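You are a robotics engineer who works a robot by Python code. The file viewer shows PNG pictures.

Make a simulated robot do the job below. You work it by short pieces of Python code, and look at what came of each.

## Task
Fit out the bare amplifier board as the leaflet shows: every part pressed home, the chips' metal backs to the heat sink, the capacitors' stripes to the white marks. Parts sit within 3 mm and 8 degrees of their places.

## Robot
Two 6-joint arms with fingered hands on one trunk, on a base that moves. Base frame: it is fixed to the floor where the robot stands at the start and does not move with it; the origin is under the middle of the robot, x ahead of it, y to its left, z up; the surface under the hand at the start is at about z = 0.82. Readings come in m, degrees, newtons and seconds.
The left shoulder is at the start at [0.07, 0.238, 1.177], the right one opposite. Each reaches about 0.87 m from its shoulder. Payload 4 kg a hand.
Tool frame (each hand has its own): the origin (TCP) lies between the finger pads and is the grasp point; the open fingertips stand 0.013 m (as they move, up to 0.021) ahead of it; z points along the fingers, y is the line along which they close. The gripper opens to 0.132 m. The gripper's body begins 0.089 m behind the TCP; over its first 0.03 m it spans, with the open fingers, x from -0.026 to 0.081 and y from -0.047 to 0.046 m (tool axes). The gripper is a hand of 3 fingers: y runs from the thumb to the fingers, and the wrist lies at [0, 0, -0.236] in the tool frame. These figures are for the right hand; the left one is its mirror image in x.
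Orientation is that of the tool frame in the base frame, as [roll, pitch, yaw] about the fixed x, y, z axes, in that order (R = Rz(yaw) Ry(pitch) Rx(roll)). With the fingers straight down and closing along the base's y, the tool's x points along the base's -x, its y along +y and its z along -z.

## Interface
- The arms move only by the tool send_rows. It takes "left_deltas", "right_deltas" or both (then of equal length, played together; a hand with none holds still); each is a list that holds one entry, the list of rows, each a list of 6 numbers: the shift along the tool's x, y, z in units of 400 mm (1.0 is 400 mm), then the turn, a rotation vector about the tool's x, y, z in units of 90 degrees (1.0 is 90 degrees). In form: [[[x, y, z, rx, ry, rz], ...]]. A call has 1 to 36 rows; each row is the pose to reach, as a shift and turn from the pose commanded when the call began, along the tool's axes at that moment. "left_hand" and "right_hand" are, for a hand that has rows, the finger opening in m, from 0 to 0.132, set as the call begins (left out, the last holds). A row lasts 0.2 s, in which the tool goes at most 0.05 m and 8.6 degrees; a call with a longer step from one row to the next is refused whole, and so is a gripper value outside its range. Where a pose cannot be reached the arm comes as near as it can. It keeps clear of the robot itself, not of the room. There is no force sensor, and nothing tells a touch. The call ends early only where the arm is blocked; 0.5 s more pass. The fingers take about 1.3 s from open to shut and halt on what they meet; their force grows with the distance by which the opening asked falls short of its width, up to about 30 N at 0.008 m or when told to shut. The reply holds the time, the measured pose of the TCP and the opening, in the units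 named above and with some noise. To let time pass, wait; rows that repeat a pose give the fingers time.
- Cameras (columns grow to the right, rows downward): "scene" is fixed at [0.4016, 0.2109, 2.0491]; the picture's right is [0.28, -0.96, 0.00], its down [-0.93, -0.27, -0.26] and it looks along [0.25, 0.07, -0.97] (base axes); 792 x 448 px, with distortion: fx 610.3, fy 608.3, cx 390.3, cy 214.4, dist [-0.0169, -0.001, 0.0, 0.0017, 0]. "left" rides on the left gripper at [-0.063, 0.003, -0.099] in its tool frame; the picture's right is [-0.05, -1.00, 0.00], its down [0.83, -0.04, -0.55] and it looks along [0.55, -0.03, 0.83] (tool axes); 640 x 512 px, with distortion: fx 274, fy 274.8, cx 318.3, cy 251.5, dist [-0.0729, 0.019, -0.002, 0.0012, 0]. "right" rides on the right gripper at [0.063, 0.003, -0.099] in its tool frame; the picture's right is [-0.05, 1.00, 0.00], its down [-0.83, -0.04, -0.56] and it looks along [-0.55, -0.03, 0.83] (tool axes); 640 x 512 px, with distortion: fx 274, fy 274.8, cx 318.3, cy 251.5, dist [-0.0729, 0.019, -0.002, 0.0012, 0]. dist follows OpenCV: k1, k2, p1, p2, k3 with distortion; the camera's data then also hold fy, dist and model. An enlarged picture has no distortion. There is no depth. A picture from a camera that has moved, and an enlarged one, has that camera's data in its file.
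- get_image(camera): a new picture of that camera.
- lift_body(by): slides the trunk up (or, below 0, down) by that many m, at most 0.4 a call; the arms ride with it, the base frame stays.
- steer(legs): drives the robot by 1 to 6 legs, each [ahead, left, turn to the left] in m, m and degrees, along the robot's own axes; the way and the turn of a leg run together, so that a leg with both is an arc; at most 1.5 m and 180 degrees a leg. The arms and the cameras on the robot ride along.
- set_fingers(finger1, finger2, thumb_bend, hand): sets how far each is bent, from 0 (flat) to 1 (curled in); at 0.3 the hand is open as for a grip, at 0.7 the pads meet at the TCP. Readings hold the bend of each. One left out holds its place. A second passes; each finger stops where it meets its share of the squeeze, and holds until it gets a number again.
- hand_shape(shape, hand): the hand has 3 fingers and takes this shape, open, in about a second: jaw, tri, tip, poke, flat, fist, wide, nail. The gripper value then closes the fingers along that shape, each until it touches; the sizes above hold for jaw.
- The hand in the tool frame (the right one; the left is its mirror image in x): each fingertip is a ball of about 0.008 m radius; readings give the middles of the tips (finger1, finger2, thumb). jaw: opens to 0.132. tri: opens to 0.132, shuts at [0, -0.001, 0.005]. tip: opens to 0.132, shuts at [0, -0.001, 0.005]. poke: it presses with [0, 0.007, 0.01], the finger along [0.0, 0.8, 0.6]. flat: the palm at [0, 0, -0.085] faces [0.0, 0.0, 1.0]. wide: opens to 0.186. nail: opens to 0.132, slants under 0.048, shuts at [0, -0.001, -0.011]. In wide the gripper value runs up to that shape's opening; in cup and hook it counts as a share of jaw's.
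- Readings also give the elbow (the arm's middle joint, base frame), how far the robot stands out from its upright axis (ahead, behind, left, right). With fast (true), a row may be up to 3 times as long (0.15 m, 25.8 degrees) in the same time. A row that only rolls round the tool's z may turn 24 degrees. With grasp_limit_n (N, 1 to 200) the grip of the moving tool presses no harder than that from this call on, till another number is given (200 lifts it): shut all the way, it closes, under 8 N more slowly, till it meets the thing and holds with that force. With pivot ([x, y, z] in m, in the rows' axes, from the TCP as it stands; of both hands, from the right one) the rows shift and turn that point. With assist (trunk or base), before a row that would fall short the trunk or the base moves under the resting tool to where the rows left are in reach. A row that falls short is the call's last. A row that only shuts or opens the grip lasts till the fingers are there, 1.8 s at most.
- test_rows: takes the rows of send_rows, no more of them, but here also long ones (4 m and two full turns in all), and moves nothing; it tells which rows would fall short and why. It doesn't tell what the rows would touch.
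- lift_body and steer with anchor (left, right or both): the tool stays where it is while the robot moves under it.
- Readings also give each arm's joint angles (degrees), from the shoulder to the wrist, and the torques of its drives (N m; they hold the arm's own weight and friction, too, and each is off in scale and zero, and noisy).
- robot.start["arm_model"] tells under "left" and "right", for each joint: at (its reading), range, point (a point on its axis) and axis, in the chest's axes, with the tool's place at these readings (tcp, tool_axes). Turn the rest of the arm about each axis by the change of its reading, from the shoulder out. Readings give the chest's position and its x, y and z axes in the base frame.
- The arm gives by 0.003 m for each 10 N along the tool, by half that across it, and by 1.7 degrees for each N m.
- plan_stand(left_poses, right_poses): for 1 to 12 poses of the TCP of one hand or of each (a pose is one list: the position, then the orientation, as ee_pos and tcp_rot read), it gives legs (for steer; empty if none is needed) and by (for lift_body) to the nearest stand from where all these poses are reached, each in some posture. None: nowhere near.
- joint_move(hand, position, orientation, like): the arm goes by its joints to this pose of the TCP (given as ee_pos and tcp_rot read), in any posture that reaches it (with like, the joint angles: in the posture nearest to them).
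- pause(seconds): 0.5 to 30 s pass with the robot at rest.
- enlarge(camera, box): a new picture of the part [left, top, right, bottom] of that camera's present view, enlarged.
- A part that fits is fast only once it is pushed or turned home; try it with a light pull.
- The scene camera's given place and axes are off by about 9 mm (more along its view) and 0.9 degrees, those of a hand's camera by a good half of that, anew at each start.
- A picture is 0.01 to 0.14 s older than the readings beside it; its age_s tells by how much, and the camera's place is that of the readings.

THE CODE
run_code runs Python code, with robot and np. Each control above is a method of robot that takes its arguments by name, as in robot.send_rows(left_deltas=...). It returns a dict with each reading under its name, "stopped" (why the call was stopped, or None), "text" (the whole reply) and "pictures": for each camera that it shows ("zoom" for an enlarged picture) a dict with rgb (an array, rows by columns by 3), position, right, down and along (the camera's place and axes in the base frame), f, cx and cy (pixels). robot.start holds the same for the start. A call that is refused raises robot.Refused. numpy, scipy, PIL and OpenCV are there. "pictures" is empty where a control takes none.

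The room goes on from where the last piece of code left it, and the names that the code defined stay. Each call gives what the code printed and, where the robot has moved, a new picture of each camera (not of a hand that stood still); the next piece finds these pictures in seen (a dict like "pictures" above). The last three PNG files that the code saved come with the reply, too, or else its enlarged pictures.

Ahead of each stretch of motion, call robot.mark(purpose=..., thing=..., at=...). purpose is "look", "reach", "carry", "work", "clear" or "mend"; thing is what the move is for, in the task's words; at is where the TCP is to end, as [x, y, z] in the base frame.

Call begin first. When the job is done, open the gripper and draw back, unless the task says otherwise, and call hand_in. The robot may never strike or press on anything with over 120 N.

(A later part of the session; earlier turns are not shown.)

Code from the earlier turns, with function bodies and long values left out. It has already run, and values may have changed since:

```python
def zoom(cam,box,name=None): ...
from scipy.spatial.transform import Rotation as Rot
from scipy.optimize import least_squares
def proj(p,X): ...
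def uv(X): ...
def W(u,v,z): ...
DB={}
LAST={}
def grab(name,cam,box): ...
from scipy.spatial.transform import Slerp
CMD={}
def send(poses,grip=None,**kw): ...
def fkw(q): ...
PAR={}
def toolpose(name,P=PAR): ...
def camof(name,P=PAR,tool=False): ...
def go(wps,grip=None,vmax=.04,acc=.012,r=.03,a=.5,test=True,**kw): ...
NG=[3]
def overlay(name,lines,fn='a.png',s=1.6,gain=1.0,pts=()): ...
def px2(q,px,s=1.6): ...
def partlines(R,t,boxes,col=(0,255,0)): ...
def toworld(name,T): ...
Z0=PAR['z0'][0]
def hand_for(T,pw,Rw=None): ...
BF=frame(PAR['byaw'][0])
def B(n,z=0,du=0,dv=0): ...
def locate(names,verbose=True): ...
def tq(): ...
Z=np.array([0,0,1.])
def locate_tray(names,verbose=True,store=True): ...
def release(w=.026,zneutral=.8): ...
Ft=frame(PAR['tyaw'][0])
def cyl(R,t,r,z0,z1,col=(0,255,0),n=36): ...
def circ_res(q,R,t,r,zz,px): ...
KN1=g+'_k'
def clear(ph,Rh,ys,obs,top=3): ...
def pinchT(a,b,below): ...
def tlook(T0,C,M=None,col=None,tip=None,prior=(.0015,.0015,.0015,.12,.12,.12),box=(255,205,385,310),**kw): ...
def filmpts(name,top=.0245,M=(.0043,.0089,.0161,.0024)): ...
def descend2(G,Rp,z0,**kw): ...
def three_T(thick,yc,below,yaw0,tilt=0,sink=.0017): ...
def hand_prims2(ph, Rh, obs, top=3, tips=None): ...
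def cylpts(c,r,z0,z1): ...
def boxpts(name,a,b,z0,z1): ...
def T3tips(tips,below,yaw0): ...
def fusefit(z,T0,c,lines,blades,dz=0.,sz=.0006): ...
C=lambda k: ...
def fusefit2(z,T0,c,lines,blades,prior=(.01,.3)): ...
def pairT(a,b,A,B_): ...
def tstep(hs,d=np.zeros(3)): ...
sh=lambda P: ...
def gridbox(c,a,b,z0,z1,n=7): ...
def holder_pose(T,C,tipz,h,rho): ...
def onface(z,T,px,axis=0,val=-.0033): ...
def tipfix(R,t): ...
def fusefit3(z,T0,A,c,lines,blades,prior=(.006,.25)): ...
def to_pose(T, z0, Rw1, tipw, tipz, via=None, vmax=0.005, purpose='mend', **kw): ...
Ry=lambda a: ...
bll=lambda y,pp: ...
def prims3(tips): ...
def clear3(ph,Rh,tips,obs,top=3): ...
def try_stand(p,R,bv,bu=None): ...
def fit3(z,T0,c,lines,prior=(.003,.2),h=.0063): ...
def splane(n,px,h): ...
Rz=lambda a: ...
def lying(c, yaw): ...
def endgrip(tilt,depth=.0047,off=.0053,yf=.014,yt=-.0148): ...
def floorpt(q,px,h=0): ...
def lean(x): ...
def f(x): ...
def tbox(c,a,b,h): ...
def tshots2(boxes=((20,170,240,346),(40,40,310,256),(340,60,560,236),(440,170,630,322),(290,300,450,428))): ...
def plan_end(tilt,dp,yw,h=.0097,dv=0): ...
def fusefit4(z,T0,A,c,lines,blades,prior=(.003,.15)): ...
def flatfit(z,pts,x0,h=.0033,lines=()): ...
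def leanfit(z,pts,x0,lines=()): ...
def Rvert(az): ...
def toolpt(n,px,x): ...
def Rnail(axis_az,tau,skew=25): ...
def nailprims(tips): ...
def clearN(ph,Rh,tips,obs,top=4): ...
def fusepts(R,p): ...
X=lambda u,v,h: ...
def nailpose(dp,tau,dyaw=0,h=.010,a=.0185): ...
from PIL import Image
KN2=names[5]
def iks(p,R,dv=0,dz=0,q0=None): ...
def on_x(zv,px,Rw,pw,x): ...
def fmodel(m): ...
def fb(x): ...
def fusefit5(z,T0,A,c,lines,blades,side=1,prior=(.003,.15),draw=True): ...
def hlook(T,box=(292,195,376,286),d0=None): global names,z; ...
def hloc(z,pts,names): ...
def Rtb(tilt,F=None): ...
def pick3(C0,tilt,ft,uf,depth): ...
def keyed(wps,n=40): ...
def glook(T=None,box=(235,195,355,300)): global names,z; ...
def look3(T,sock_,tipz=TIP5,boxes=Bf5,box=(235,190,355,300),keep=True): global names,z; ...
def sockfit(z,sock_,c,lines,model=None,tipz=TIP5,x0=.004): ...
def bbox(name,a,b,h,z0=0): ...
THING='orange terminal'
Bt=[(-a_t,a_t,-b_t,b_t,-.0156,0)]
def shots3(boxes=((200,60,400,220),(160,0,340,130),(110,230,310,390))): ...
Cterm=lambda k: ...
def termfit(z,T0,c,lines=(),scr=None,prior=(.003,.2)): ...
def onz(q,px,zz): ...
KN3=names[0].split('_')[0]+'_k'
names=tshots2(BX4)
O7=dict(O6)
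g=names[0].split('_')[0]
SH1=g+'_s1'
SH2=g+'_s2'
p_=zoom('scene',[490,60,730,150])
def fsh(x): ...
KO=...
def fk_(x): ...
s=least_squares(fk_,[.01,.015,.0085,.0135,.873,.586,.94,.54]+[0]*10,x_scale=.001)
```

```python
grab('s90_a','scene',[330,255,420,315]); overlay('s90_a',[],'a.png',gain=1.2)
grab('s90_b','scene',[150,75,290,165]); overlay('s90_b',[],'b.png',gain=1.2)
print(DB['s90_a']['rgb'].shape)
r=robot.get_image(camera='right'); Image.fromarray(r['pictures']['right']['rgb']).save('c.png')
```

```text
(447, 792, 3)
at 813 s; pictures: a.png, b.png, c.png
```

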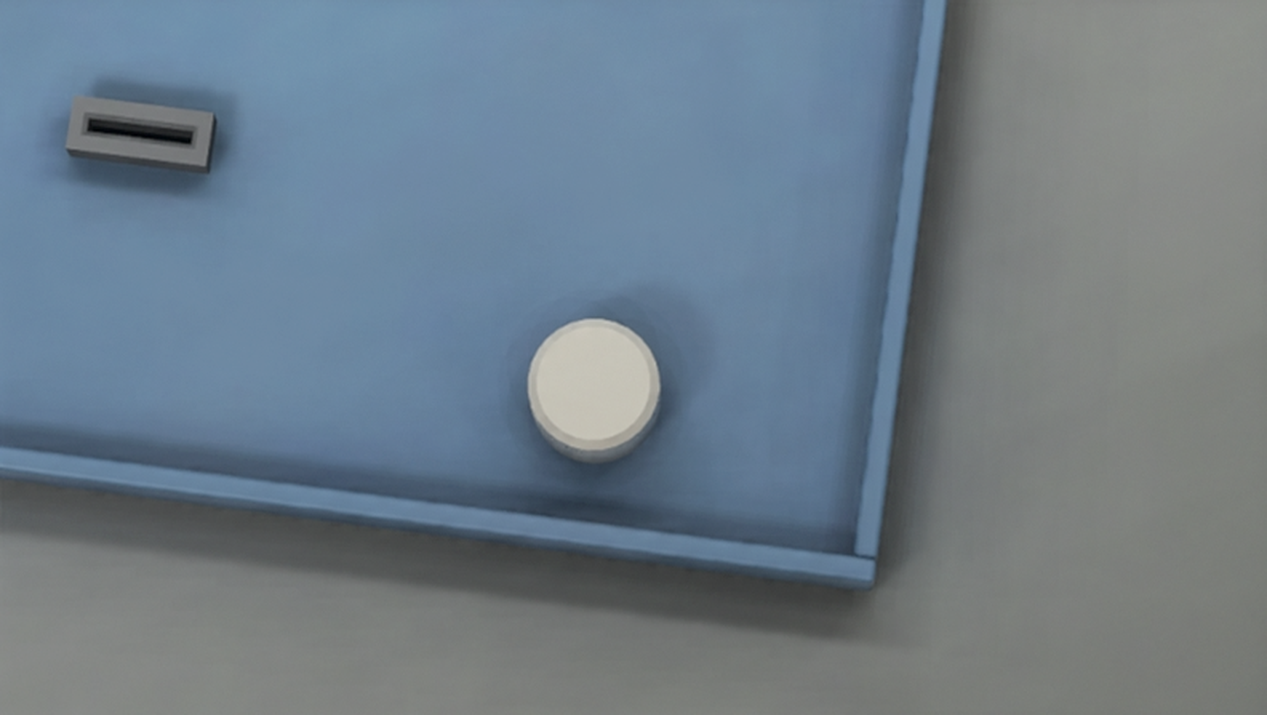

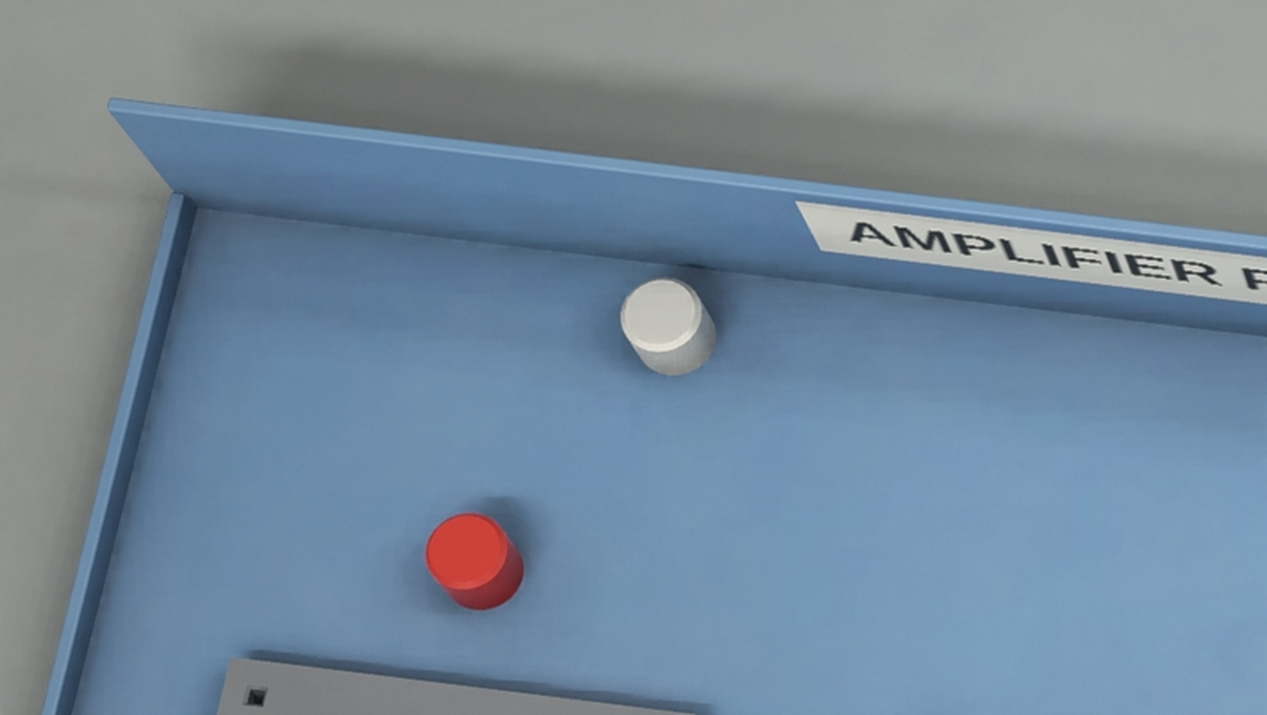

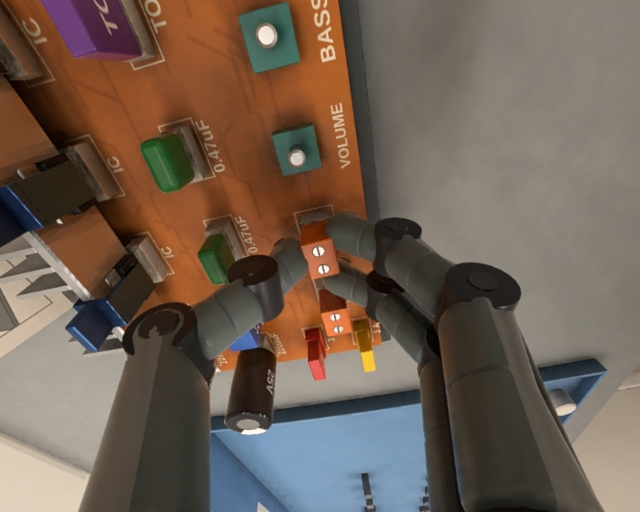

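```python
qa,qb=camof('s90_a'),camof('s90_b')
P=lambda q,px,h:(uv(onz(q,px,Z0+h))*1000).round(1).tolist()
print('red',P(qb,(468,548),.017),'w1',P(qb,(660,311),.017),'w2',P(qa,(594,382),.017))
print('back floor line',[P(qb,px,0) for px in ((199,208),(600,258),(1260,336))])
for h in (.05,.06,.07,.08): print('back top',h,[P(qb,px,h) for px in ((110,108),(600,170),(1260,250))])
for h in (.01,.012,.015,.02): print('left top inner',h,P(qb,(185,197),h),'floor corner',P(qb,(199,208),0))
for h in (.012,.015): print('front inner',[P(qa,px,h) for px in ((0,449),(594,519),(856,553))],'right inner',[P(qa,px,h) for px in ((856,553),(920,0))])
```

```text
red [873.7, 584.5, 841.6] w1 [947.0, 545.2, 841.6] w2 [606.8, 188.2, 841.6]
back floor line [[972.3, 683.4, 824.6], [968.4, 570.2, 824.6], [963.3, 385.4, 824.6]]
back top 0.05 [[976.5, 690.4, 874.6], [971.6, 556.8, 874.6], [966.0, 378.6, 874.6]]
back top 0.06 [[971.8, 685.6, 884.6], [966.9, 553.2, 884.6], [961.4, 376.5, 884.6]]
back top 0.07 [[967.2, 680.9, 894.6], [962.3, 549.6, 894.6], [956.8, 374.4, 894.6]]
back top 0.08 [[962.5, 676.1, 904.6], [957.7, 546.0, 904.6], [952.2, 372.4, 904.6]]
left top inner 0.01 [970.7, 683.4, 834.6] floor corner [972.3, 683.4, 824.6]
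left top inner 0.012 [969.8, 682.5, 836.6] floor corner [972.3, 683.4, 824.6]
left top inner 0.015 [968.5, 681.1, 839.6] floor corner [972.3, 683.4, 824.6]
left top inner 0.02 [966.2, 678.8, 844.6] floor corner [972.3, 683.4, 824.6]
front inner [[586.6, 285.9, 836.6], [584.8, 186.0, 836.6], [583.4, 142.0, 836.6]] right inner [[583.4, 142.0, 836.6], [677.7, 140.3, 836.6]]
front inner [[586.2, 285.5, 839.6], [584.4, 185.8, 839.6], [583.1, 142.0, 839.6]] right inner [[583.1, 142.0, 839.6], [677.1, 140.2, 839.6]]
at 813 s; pictures: none, as the robot has not moved
```

```python
KR,KH=.011,.017
def knobT(depth=.005): return T3tips([[.012,.0149,.0055],[-.012,.0149,.0055],[0,-.0158,.0043]],depth,0)
Tk=knobT(); Tk=(Tk[0],Tk[1]+Tk[0][:,0]*.0026); print(Tk)
def Rk(alpha,T=None):  # knob attitude such that tool x points to table azimuth alpha
    T=T or Tk; R0=T[0].T; a0=np.degrees(np.arctan2(R0[1,0],R0[0,0])); return Rz(11.3+alpha-a0)
def cylp(c,r,z0,z1): return np.array([c+[rr*np.cos(a),rr*np.sin(a),zz] for a in np.linspace(0,2*np.pi,40,endpoint=False) for rr,zz in [(r,z_) for z_ in np.linspace(z0,z1,6)]+[(r*.6,z1)]])
OK_=dict(O7); OK_['O2']=bbox('O2',.0063,.009,.024,.008)
for k in ('K1','K2','K3'): OK_[k]=np.r_[bbox(k,.008,.008,.008),cylp(B(k,0),.003,.008,.018)]
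wallF=np.array([W(.5848+(v_-.186)*.02-du_,v_,Z0+zz) for v_ in np.arange(.14,.26,.002) for du_ in (0,.002,.004) for zz in (0,.004,.008,.012)])
wallR=np.array([W(u_,.142-dv_,Z0+zz) for u_ in np.arange(.58,.68,.002) for dv_ in (0,.004) for zz in (0,.006,.012)])
W2=W(.6062,.1886,Z0+KH); RED=W(.8723,.5863,Z0+KH); W1=W(.9459,.5464,Z0+KH)
for al in (150,162,170,180):
    G,Rp=hand_for(Tk,W2,Rk(al)); print('w2',al,clear(G,Rp,(.021,.021,-.022),{'F':wallF,'R':wallR,'floor':np.array([W2*[1,1,0]+[x,y,Z0] for x in np.arange(-.04,.04,.003) for y in np.arange(-.04,.04,.003)])},3),[iks(G,Rp,bv-.244,0,[0,0,0,100,0,-90,-50])[0].round(0) for bv in (.16,.244)])
for sk,placed in (('K2',[]),('K1',['K2']),('K3',['K1','K2'])):
    ob={k:v for k,v in OK_.items() if k not in (sk,'board','table')}
    for k in placed: ob[k]=cylp(B(k,0),KR,.008,.025)
    for al in (90,110,130,150,210,230,250,270):
        ph,Rh=hand_for(Tk,B(sk,.025),Rk(al)); print(sk,al,[(float(a),b,c) for a,b,c in clear(ph,Rh,(.02,.02,-.021),ob,2)])
    print([(bv,iks(ph,Rh,bv-.244,0,[-10,50,0,70,60,-70,-150])[0].round(0)) for bv in (.10,.16,.22)])
```

```text
(array([[ 0.    ,  1.    ,  0.    ],
       [ 0.9992,  0.    ,  0.0391],
       [ 0.0391,  0.    , -0.9992]]), array([0.    , 0.0023, 0.    ]))
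w2 150 [(np.float64(0.8), 'F', 'th tip'), (np.float64(1.7), 'floor', 'th nail'), (np.float64(13.2), 'R', 'th dip')] [array([-14.,  -5.,   0., 104.,  -4., -88., -26.]), array([-23.,  11.,   0., 110.,  11., -85., -21.])]
w2 162 [(np.float64(1.7), 'floor', 'th nail'), (np.float64(5.6), 'F', 'th tip'), (np.float64(12.0), 'R', 'th tip')] [array([-14.,  -5.,   0., 104.,  -3., -88., -38.]), array([-23.,  11.,   0., 110.,  11., -85., -33.])]
w2 170 [(np.float64(1.8), 'floor', 'th nail'), (np.float64(4.4), 'F', 'f1 tip'), (np.float64(11.1), 'R', 'th tip')] [array([-14.,  -4.,   0., 104.,  -3., -89., -46.]), array([-22.,  11.,   0., 110.,  12., -86., -41.])]
w2 180 [(np.float64(1.0), 'F', 'f1 tip'), (np.float64(1.7), 'floor', 'th nail'), (np.float64(10.7), 'R', 'th tip')] [array([-13.,  -4.,   0., 104.,  -2., -89., -56.]), array([-22.,  12.,   0., 110.,  12., -86., -51.])]
K2 90 [(1.6, 'TN', 'f2 mid'), (7.4, 'FM2', 'f1 dip')]
K2 110 [(-1.6, 'TN', 'f2 dip'), (8.4, 'K1', 'f1 nail')]
K2 130 [(4.0, 'K1', 'f1 nail'), (9.4, 'TN', 'f2 dip')]
K2 150 [(2.6, 'K1', 'f1 tip'), (4.7, 'K3', 'th nail')]
K2 210 [(2.6, 'K1', 'f2 tip'), (4.7, 'K3', 'th nail')]
K2 230 [(2.9, 'TN', 'th dip'), (3.9, 'K1', 'f2 nail')]
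K2 250 [(-0.3, 'TN', 'th dip'), (8.3, 'K1', 'f2 nail')]
K2 270 [(0.1, 'TN', 'th dip'), (12.8, 'FM2', 'th dip')]
[(0.1, array([  -6.,   47.,    0.,   76.,   49.,  -77., -155.])), (0.16, array([ -12.,   53.,    0.,   72.,   58.,  -70., -160.])), (0.22, array([ -16.,   58.,    0.,   66.,   67.,  -65., -168.]))]
K1 90 [(6.8, 'FM2', 'f2 tip'), (9.5, 'FM1', 'f1 dip')]
K1 110 [(5.0, 'FM2', 'f2 tip'), (7.1, 'O2', 'f1 tip')]
K1 130 [(0.2, 'O2', 'f1 tip'), (7.6, 'FM2', 'f2 dip')]
K1 150 [(-2.4, 'O2', 'f1 tip'), (-0.8, 'K2', 'th tip')]
K1 210 [(-2.4, 'O2', 'f2 tip'), (-0.9, 'K2', 'th tip')]
K1 230 [(0.2, 'O2', 'f2 tip'), (8.1, 'K2', 'th tip')]
K1 250 [(5.8, 'FM2', 'th tip'), (7.0, 'O2', 'f2 tip')]
K1 270 [(4.3, 'FM2', 'th tip'), (11.0, 'K2', 'f1 tip')]
[(0.1, array([  -3.,   42.,    0.,   78.,   44.,  -80., -153.])), (0.16, array([  -9.,   49.,    0.,   75.,   53.,  -74., -157.])), (0.22, array([ -14.,   55.,    0.,   70.,   62.,  -68., -163.]))]
K3 90 [(1.6, 'TN', 'f1 mid'), (11.0, 'K2', 'f1 tip')]
K3 110 [(-0.2, 'TN', 'f2 mid'), (3.6, 'K2', 'f1 tip')]
K3 130 [(-3.3, 'K2', 'f1 tip'), (-0.7, 'TN', 'f2 dip')]
K3 150 [(-7.4, 'K2', 'f1 tip'), (3.6, 'TN', 'f2 dip')]
K3 210 [(-7.9, 'K2', 'f2 tip'), (18.7, 'K1', 'f2 dip')]
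K3 230 [(-3.4, 'K2', 'f2 tip'), (17.4, 'TN', 'th dip')]
K3 250 [(3.6, 'K2', 'f2 tip'), (5.4, 'TN', 'th dip')]
K3 270 [(0.1, 'TN', 'th mid'), (11.0, 'K2', 'f2 tip')]
[(0.1, array([ -10.,   51.,    0.,   74.,   55.,  -73., -158.])), (0.16, array([ -14.,   56.,    0.,   69.,   64.,  -67., -164.])), (0.22, array([ -18.,   60.,    0.,   62.,   71.,  -62., -172.]))]
at 813 s; pictures: none, as the robot has not moved
```

```python
release(.021,.8); tq()
Tk=knobT(.0045); Tk=(Tk[0],Tk[1]+Tk[0][:,0]*.0026)
G,Rp=hand_for(Tk,W2,Rk(165))
p=CMD['p'].copy(); R=CMD['R']
robot.mark(purpose='clear',thing=THING,at=list(p+Z*.04))
go([(p+Z*.032,R)],vmax=.014,acc=.005,a=0,test=False)
names=shots3(); locate(names); z=names[0][:-1]+'z'; grab(z,'right',[235,140,405,310]); overlay(z,partlines(BF,B('O1',.024),Bt)+partlines(BF,B('O2',.024),Bt),'a.png',gain=1.4)
THING='white knob'; robot.mark(purpose='reach',thing=THING,at=list(G))
go([(p*[1,1,0]+Z*.905+W(-.02,.01,0),Slerp([0,1],Rot.from_matrix([R,Rp]))(.05).as_matrix()),(G+Z*.05,Rp),(G+Z*.024,Rp)],grip=.03,vmax=.04,acc=.008,r=.02,a=0); tq()
```

```text
t 813.6 tcp uvz [ 0.8043 -0.0604  0.8589] rot [177.4, 0.2, -86.7] w 0.0196 | base uv [0.1999 0.2439] phi 35.4 chest z 1.4254 | q [-12.2, 53.8, 0.0, 70.4, 60.6, -69.0, -154.2]
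   err uvz mm [-0.1  1.5  0.4] rot [-0.14  0.01  0.28]
   torques [3.25, 12.82, -0.19, 1.88, -0.09, -0.06, 0.02] tips [[0.0117, 0.0159, 0.0046], [-0.0112, 0.0136, 0.0038], [-0.0006, -0.0158, 0.0028]]
t 815.1 tcp uvz [ 0.8056 -0.06    0.892 ] rot [177.4, 0.2, -86.7] w 0.0205 | base uv [0.1998 0.2439] phi 35.5 chest z 1.4254 | q [-17.6, 60.8, 0.0, 77.1, 66.8, -68.5, -149.4]
   err uvz mm [1.2 1.9 1.5] rot [-0.14  0.01  0.28]
   located: n 104 rms mm 0.09 d [-1.5  1.2  0.1] [ 0.04 -0.28 -0.56] sd [0.09 0.11 0.11] tcp [804.  -58.8 892.1]
t 819.4 tcp uvz [0.6059 0.1887 0.8639] rot [177.9, 0.2, 176.5] w 0.0307 | base uv [0.1998 0.2439] phi 35.5 chest z 1.4239 | q [-22.5, 12.5, 0.0, 114.2, 12.6, -89.5, -34.7]
   err uvz mm [ 0.3  2.4 -2.1] rot [-0.19 -0.16  0.2 ]
   torques [1.3, 1.25, -0.37, 5.61, -0.07, -0.06, 0.02] tips [[0.0127, 0.023, 0.0052], [-0.0124, 0.0224, 0.006], [0.0004, -0.0238, 0.0042]]
at 819 s; pictures: scene, right, a.png
```

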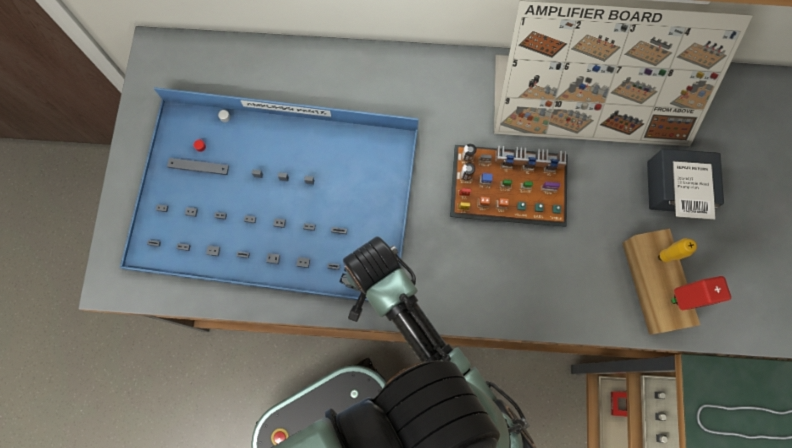

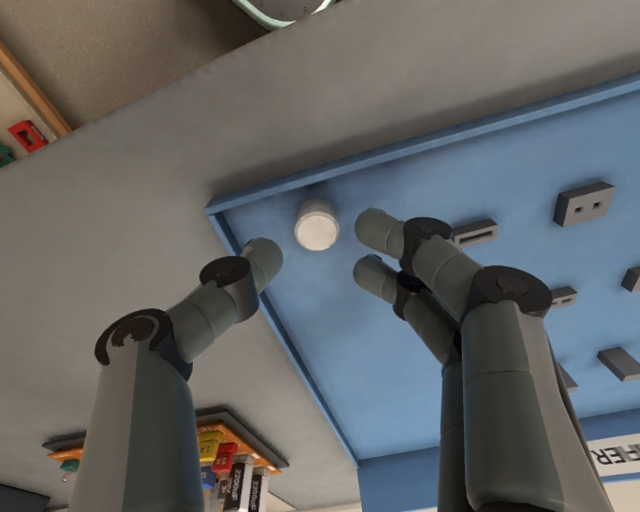

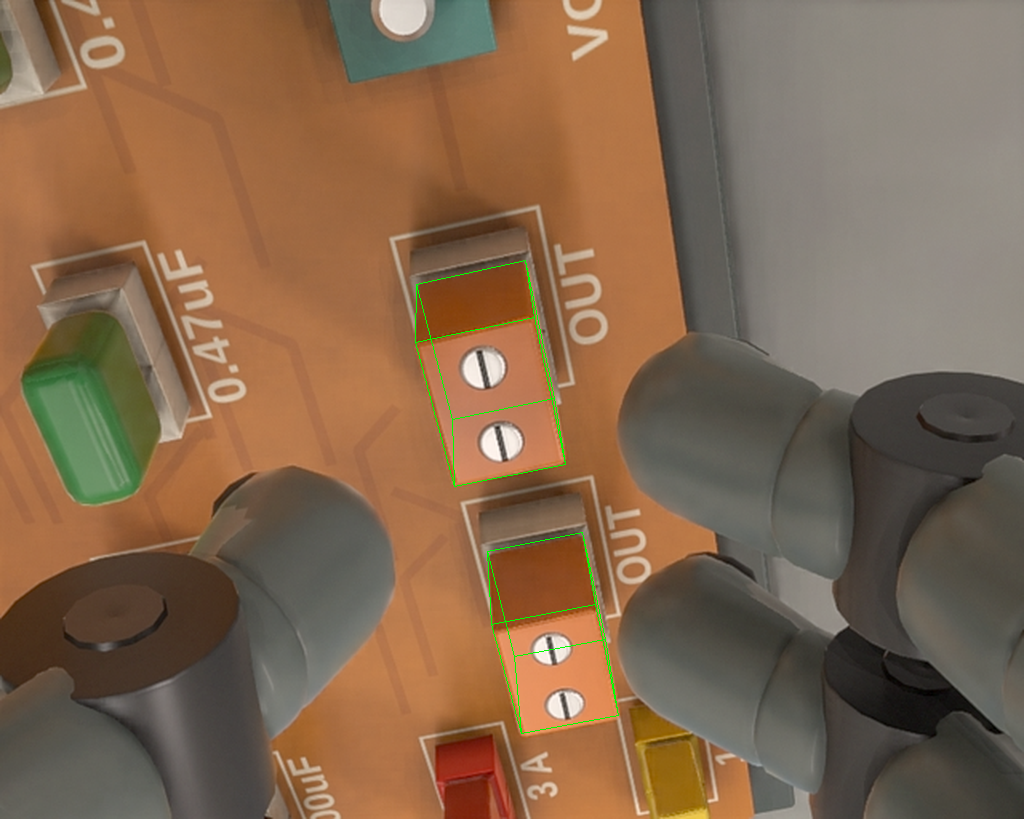

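```python
BX4=((430,195,520,265),(530,160,640,245),(530,250,640,340),(190,130,420,260))
names=tshots2(BX4); t,R=locate_tray(names); print((Ft.T@(t-G)*1000).round(1))
KRT,KHC=.00955,.0154
def knoblines(Rw,pw,col=(0,255,0)): return cyl(Rw,pw,KR,-KH,KHC-KH,col)+cyl(Rw,pw,KRT,0,0,col)
z='r%d_y'%NG[0]; grab(z,'right',[270,185,364,265]); overlay(z,knoblines(Ft,W2),'a.png',gain=1.2)
```

```text
tray: n 39 rms mm 0.09 d [ 0.4  0.7 -0.9] [0.03 0.02 0.06] sd [0.29 0.34 0.52] tcp [606.4 189.4 863. ]
[ 0.7  3.1 21. ]
at 819 s; pictures: a.png
```

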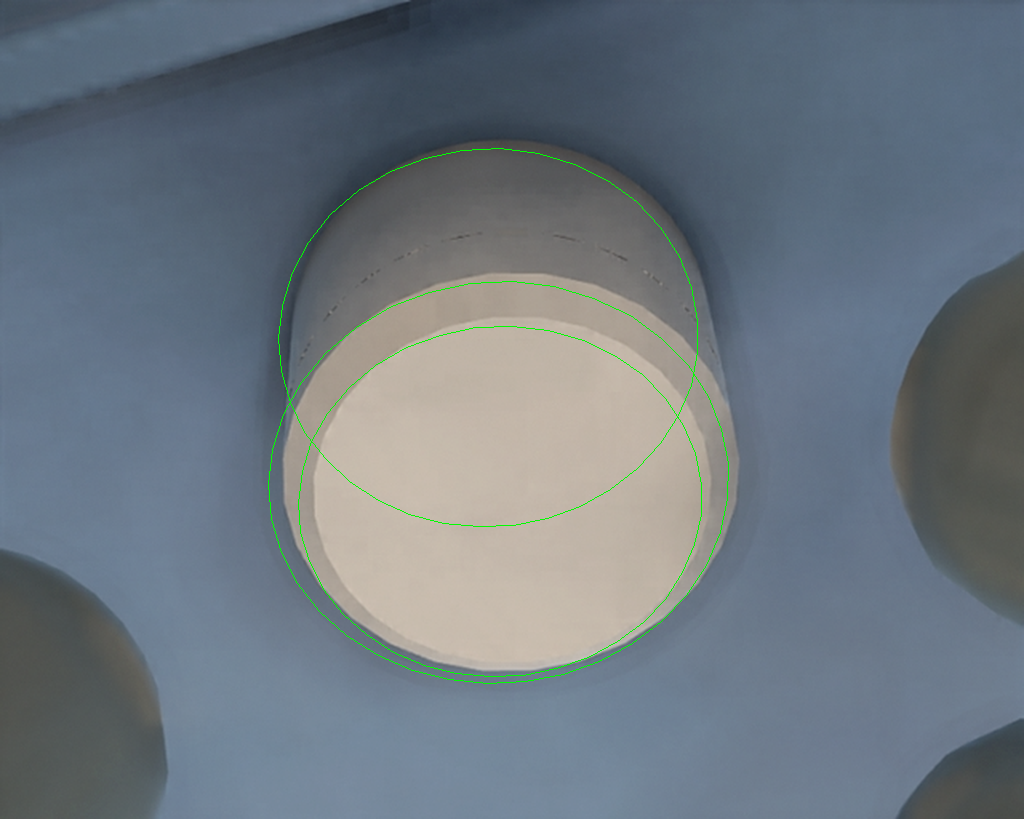

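```python
def knobpos(z,c0,top,ch,bot,zsd=.0003):
    q=camof(z)
    def f(x):
        c=c0+x; return np.r_[[circ_res(q,Ft,c,KRT,0,px) for px in top]+[circ_res(q,Ft,c,KR,KHC-KH,px) for px in ch]+[circ_res(q,Ft,c,KR,-KH,px) for px in bot],x[2]/zsd]
    s=least_squares(f,np.zeros(3),x_scale=.001); print(s.fun.round(1),(uv(s.x)*1000).round(1)); return c0+s.x
W2=knobpos(z,W2,[(314,495),(512,317),(711,495),(590,657)],[(283,470),(515,273),(739,470),(510,671)],[(505,140),(400,170),(640,185)])
G,Rp=hand_for(Tk,W2,Rk(165))
d=G+Z*.0008-t; Rn=Rp@R.T@CMD['R']; p=CMD['p'].copy()
robot.mark(purpose='reach',thing=THING,at=list(p+d))
go([(p+d*[1,1,.35],Rn),(p+d,Rn)],vmax=.007,acc=.003,a=0,r=.004,test=False)
prev=PAR['d'+names[0].split('_')[0]].copy(); names=tshots2(BX4); PAR['d'+names[0].split('_')[0]]=prev; t,R=locate_tray(names); off=Ft.T@(t-G); print('off',(off*1000).round(1))
z='r%d_y'%NG[0]; grab(z,'right',[255,190,385,300]); overlay(z,knoblines(Ft,W2)+knoblines(*toworld(z,Tk),(255,0,255)),'a.png',gain=1.2)
```

```text
[-1.   0.3 -1.8  1.6 -0.3  0.1 -1.3 -1.8  0.5 -1.8  0.8 -1.3] [-0.   0.7 -0.4]
t 821.5 tcp uvz [0.6067 0.1854 0.8442] rot [177.8, -0.2, 176.1] w 0.0307 | base uv [0.1998 0.2439] phi 35.5 chest z 1.4239 | q [-22.5, 12.3, 0.0, 110.5, 12.8, -85.7, -35.1]
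   err uvz mm [ 1.9  1.5 -1.3] rot [-0.14  0.07  0.06]
   tray: n 37 rms mm 0.16 d [-1.   1.5 -0.7] [ 0.03 -0.1  -0.02] sd [0.37 0.34 0.57] tcp [605.7 186.9 843.5]
off [ 0.1 -0.1  1.9]
at 822 s; pictures: scene, right, a.png
```

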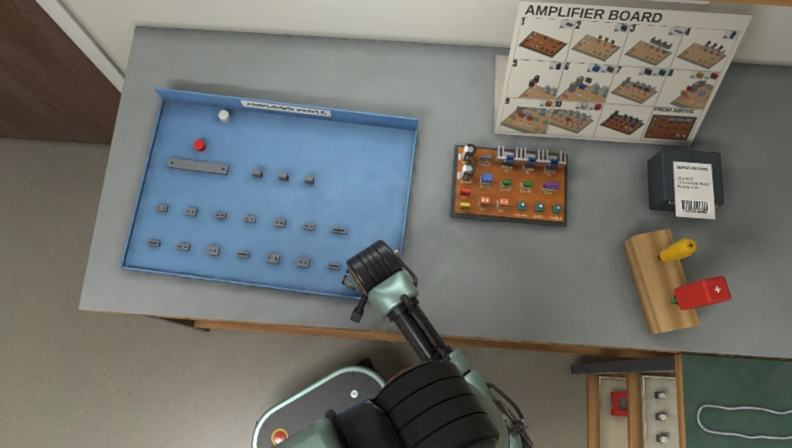

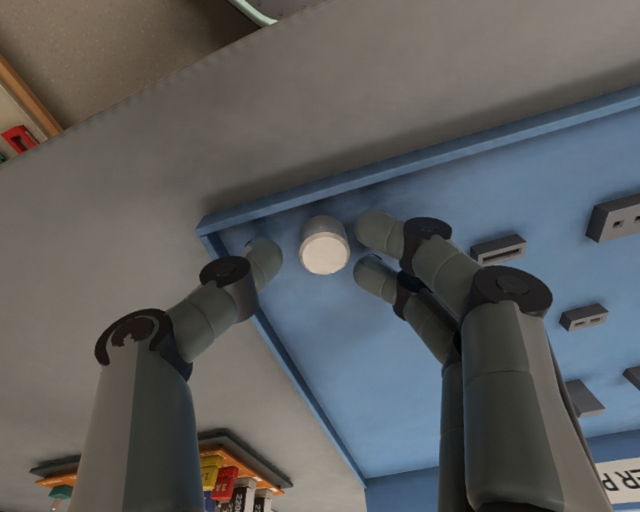

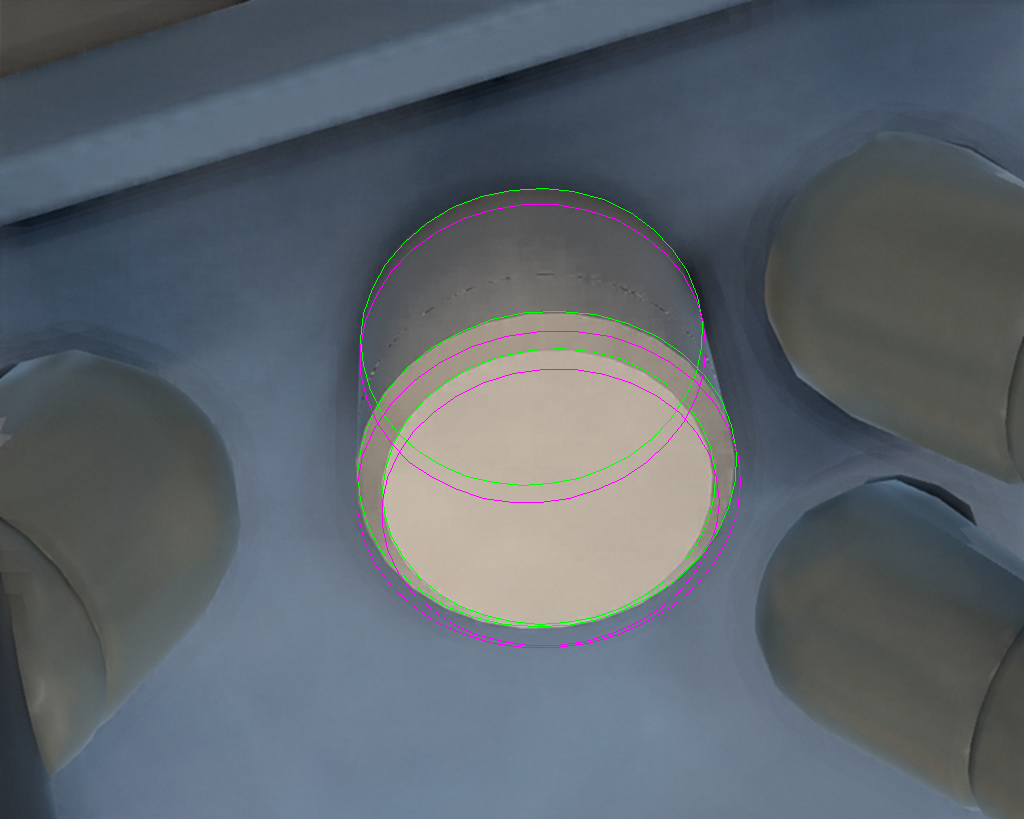

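```python
p=CMD['p']-Z*.002; R=CMD['R']
send([(p,R)]*4,grip=0.0115,grasp_limit_n=17); tq()
prev=PAR['d'+names[0].split('_')[0]].copy(); names=tshots2(BX4); PAR['d'+names[0].split('_')[0]]=prev; t,R=locate_tray(names); print('off',(Ft.T@(t-G)*1000).round(1))
Tk1=(R.T@Rk(165),R.T@(W2-t))
z='r%d_y'%NG[0]; grab(z,'right',[275,205,371,291]); overlay(z,knoblines(*toworld(z,Tk1)),'a.png',gain=1.2)
```

```text
t 822.8 tcp uvz [0.606  0.1862 0.8423] rot [177.8, -0.1, 176.1] w 0.0155 | base uv [0.1998 0.2439] phi 35.5 chest z 1.4239 | q [-22.5, 12.1, 0.0, 110.1, 12.6, -85.3, -35.3]
   err uvz mm [ 1.2  2.2 -1.2] rot [-0.17 -0.03  0.06]
   torques [0.93, 2.2, -0.28, 5.53, -0.06, -0.05, 0.04] tips [[0.0117, 0.0149, 0.005], [-0.0122, 0.0161, 0.0055], [0.0001, -0.0132, 0.003]]
   tray: n 35 rms mm 0.15 d [-0.7  1.1 -1. ] [ 0.01 -0.06 -0.02] sd [0.36 0.31 0.53] tcp [605.3 187.3 841.3]
off [-0.3  0.3 -0.3]
at 823 s; pictures: scene, right, a.png
```

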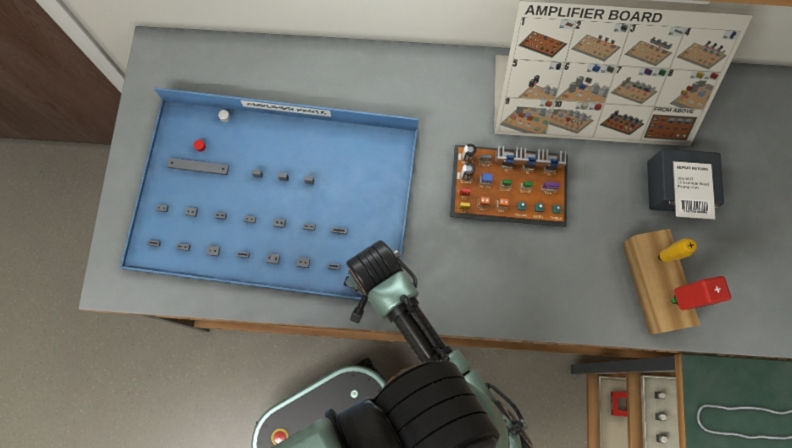

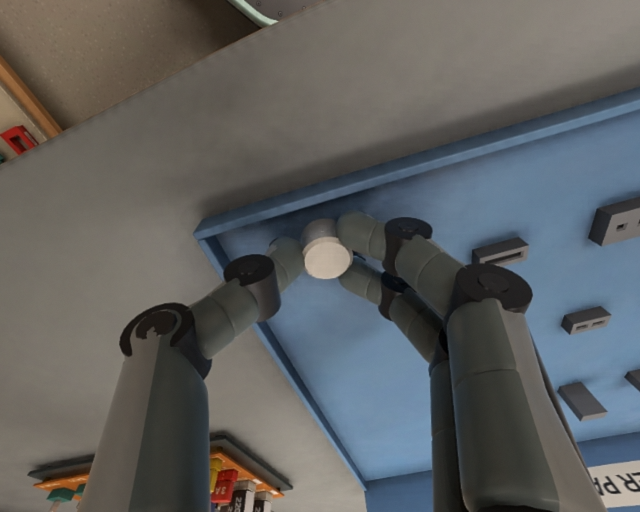

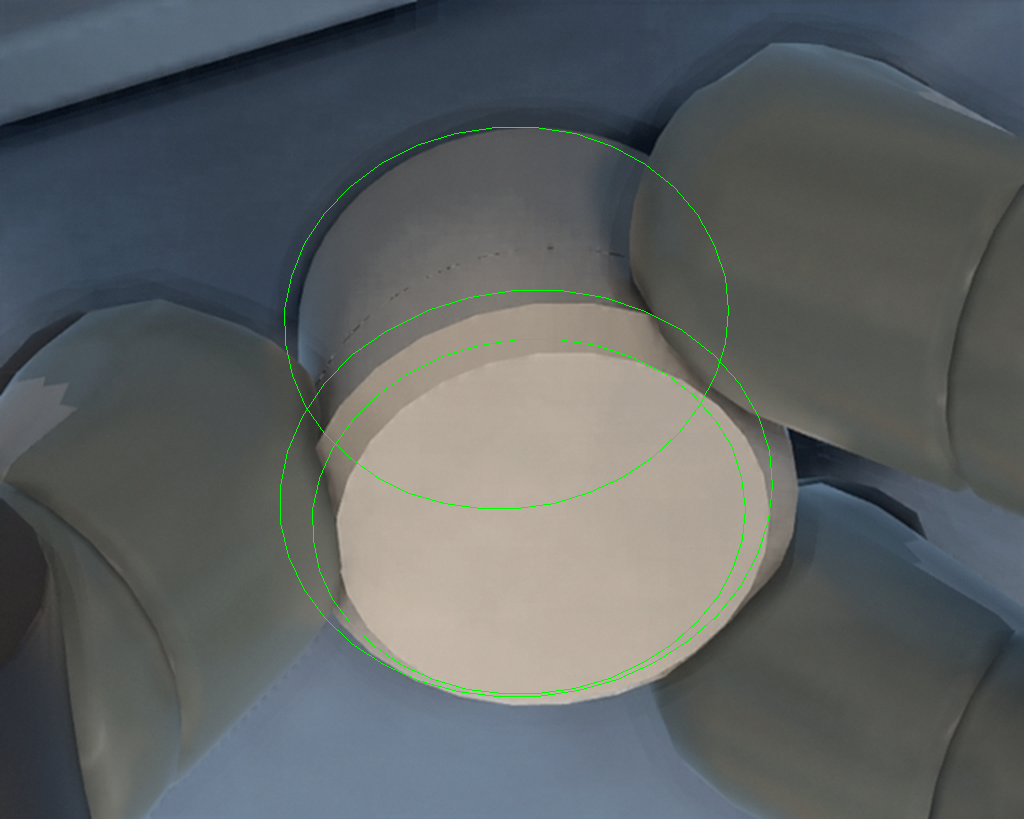

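```python
ph,Rh=hand_for(Tk1,B('K2',.018+.011+KH),Rk(138))
robot.mark(purpose='carry',thing=THING,at=list(ph))
p=CMD['p'].copy(); R=CMD['R']
go([(p+Z*.045,R),(ph*[1,1,0]+Z*.903+BF@[-.01,0,0],Rh),(ph,Rh)],vmax=.04,acc=.005,r=.02,a=0); tq()
names=shots3(((300,20,520,196),(200,250,440,440),(400,100,640,290))); locate(names)
z='r%d_y'%NG[0]; grab(z,'right',[275,205,371,291]); overlay(z,knoblines(*toworld(z,Tk1)),'a.png',gain=1.2)
```

```text
t 827.5 tcp uvz [ 0.8046 -0.1346  0.8837] rot [178.1, 0.3, 148.9] w 0.0148 | base uv [0.1998 0.2439] phi 35.5 chest z 1.4241 | q [-28.5, 67.5, 0.0, 70.3, 80.2, -54.0, -34.9]
   err uvz mm [1.9 2.2 0.9] rot [-0.48 -0.03 -0.18]
   torques [1.73, 12.89, -0.3, 0.51, 0.04, -0.02, 0.07] tips [[0.0117, 0.0149, 0.005], [-0.0119, 0.0149, 0.0053], [0.0001, -0.0132, 0.003]]
   located: n 124 rms mm 0.11 d [ 0.4  0.8 -0.6] [-0.07 -0.16 -0.5 ] sd [0.1  0.08 0.16] tcp [ 805.  -133.8  883.1]
at 828 s; pictures: scene, right, a.png
```

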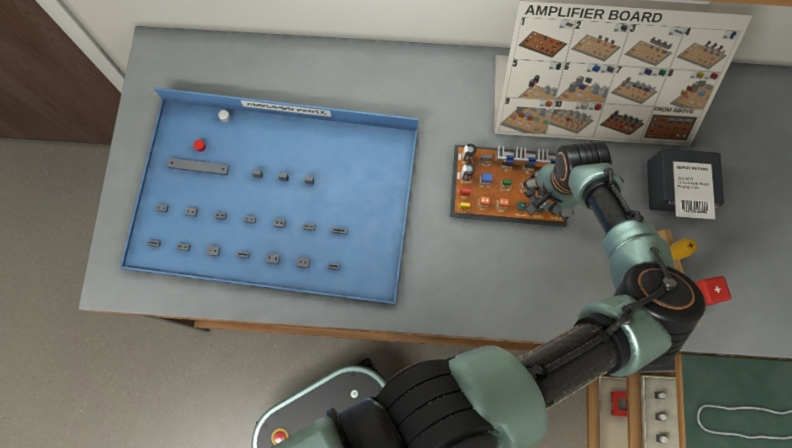

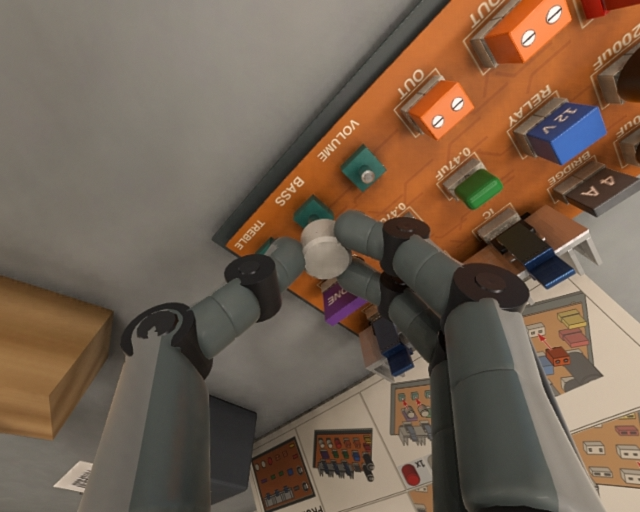

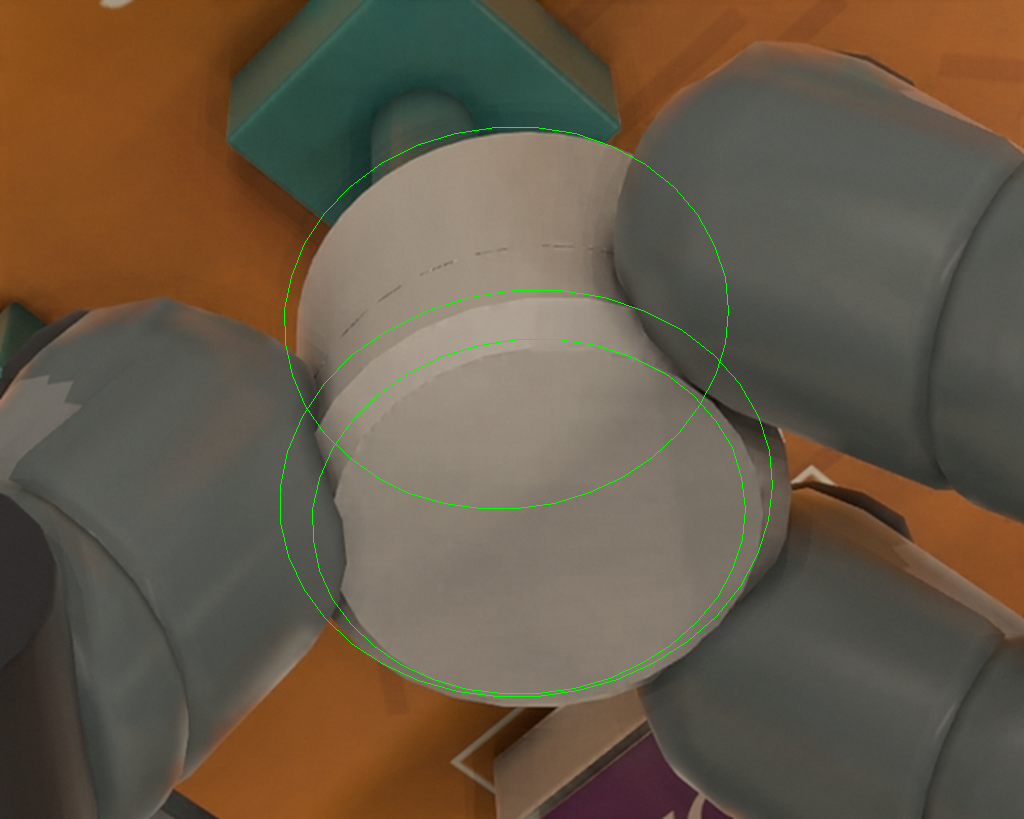

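```python
def knobfit(z,T0,top,ch,bot,sd=(.0005,.0015,.0006)):
    q=camof(z,tool=True)
    def T(x): return Rot.from_rotvec([x[3],x[4],0]).as_matrix()@T0[0],T0[1]+x[:3]
    def f(x):
        R_,c=T(x); return np.r_[[circ_res(q,R_,c,KRT,0,px) for px in top]+[circ_res(q,R_,c,KR,KHC-KH,px) for px in ch]+[circ_res(q,R_,c,KR,-KH,px) for px in bot],x[:3]/sd,x[3:]/.06]
    s=least_squares(f,np.zeros(5),x_scale=[.001]*3+[.02]*2); sdv=np.sqrt(np.diag(np.linalg.inv(s.jac.T@s.jac)))
    print(s.fun.round(1),(s.x[:3]*1000).round(1),np.degrees(s.x[3:]).round(1),'sd',(sdv[:3]*1000).round(2),np.degrees(sdv[3:]).round(1)); Tn=T(s.x)
    print([(Tn[0].T@(np.array(x)-Tn[1])*1000).round(1) for x in LAST['right_fingertips']])
    overlay(z,knoblines(*toworld(z,Tn)),'a.png',gain=1.2); return Tn
def krel(z,T,sk):
    Rw,pw=toworld(z,T); e=BF.T@(pw+Rw@[0,0,-KH]-B(sk,0,-.0002,.0001)); ax=BF.T@Rw[:,2]
    print('   bottom rel shaft mm',(e*1000).round(1),'top leans to u,v deg',np.degrees(ax[:2]).round(1)); return e,ax
def ksettle(T,sk,z0,h,rf=.85,vmax=.004,hm=None):
    t,Rr=toolpose(z0); Rw,pw=toworld(z0,T); ax=Rw[:,2]; dR=Rot.from_rotvec(np.cross(ax,Z)*rf).as_matrix()
    tip=pw+Rw@[0,0,-KH]; p=CMD['p'].copy(); R=CMD['R']; cur=(tip-B(sk))[2]; cur=(tip-B(sk,0))[2]
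    f=lambda hh:(p+(B(sk,hh,-.0002,.0001)-dR@(tip-t))-t,dR@R)
    wps=[f(hm or cur*.5+h*.5),f(h)]; robot.mark(purpose='carry',thing=THING,at=list(wps[-1][0])); go(wps,vmax=vmax,acc=.002,a=0,r=.001,test=False)
Tk2=knobfit(z,Tk1,[(336,495),(430,378),(560,347),(740,440),(762,520),(620,692),(530,707),(400,675)],[(318,430),(420,330),(560,297),(630,305),(790,480),(780,560)],[(298,320),(340,215),(420,155),(530,132),(625,152)])
e,ax=krel(z,Tk2,'K2')
```

```text
[-1.5  0.7  0.2 -0.8 -1.  -0.1  0.2  3.2 -1.3 -0.   0.5  1.2 -0.5  0.8 -1.2  0.6  0.9  0.7  0.4  0.5  0.5 -2.   0.1 -0.1] [ 0.2  0.7 -1.2] [ 0.4 -0.2] sd [0.13 0.04 0.21] [0.3 0.2]
[array([12.4, 11.7, -5.4]), array([ 12.3, -11.9,  -5.8]), array([-15.9,   0.2,  -4.7])]
   bottom rel shaft mm [ 2.8  3.2 30.4] top leans to u,v deg [-0.1  1. ]
at 828 s; pictures: a.png
```

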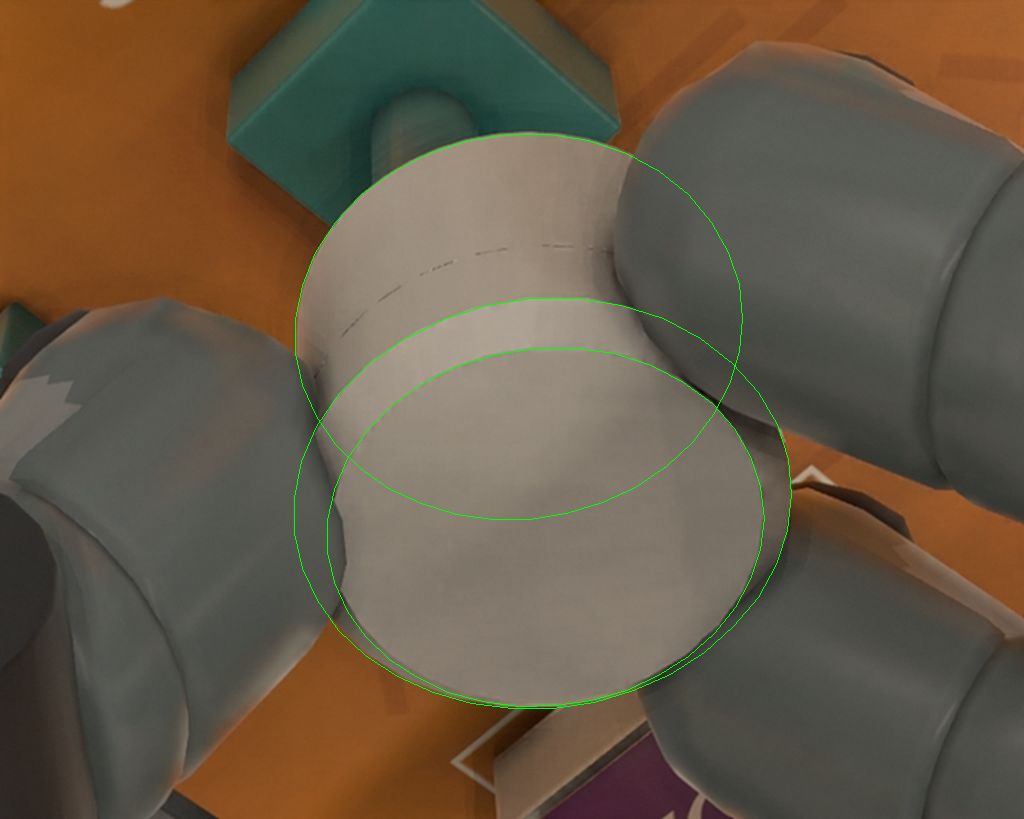

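```python
ksettle(Tk2,'K2',z,.0197)
KBX=((300,20,520,196),(200,250,440,440),(400,100,640,290))
def shaftlines(sk): c=B(sk,0,-.0002,.0001); return partlines(BF,c+Z*.008,[(-.008,.008,-.008,.008,-.008,0)],(255,0,255))+cyl(BF,c,.003,.008,.0173,(255,0,255))
def klook(T,sk,box=(265,190,375,295),boxes=None):
    global names,z
    prev=PAR['d'+names[0].split('_')[0]].copy(); names=shots3(boxes or KBX); PAR['d'+names[0].split('_')[0]]=prev; locate(names)
    z='r%d_y'%NG[0]; grab(z,'right',list(box)); overlay(z,knoblines(*toworld(z,T))+shaftlines(sk),'a.png',gain=1.2); return krel(z,T,sk)
e,ax=klook(Tk2,'K2'); tq()
```

```text
t 828.8 tcp uvz [ 0.7995 -0.1388  0.8731] rot [177.4, -0.7, 149.0] w 0.0148 | base uv [0.1998 0.2439] phi 35.5 chest z 1.4241 | q [-27.3, 65.6, 0.0, 67.9, 80.9, -54.0, -38.3]
   err uvz mm [-0.4  1.4  1. ] rot [-0.12  0.16 -0.08]
   located: n 109 rms mm 0.1 d [1.  1.1 0.1] [-0.11 -0.22 -0.5 ] sd [0.09 0.08 0.17] tcp [ 800.5 -137.7  873.2]
   bottom rel shaft mm [-1.7 -0.4 20.6] top leans to u,v deg [ 0.1 -0.2]
   torques [1.67, 12.33, -0.42, 0.16, -0.09, -0.01, 0.03] tips [[0.0117, 0.0149, 0.005], [-0.0119, 0.0149, 0.0053], [0.0001, -0.0132, 0.003]]
at 829 s; pictures: scene, right, a.png
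```

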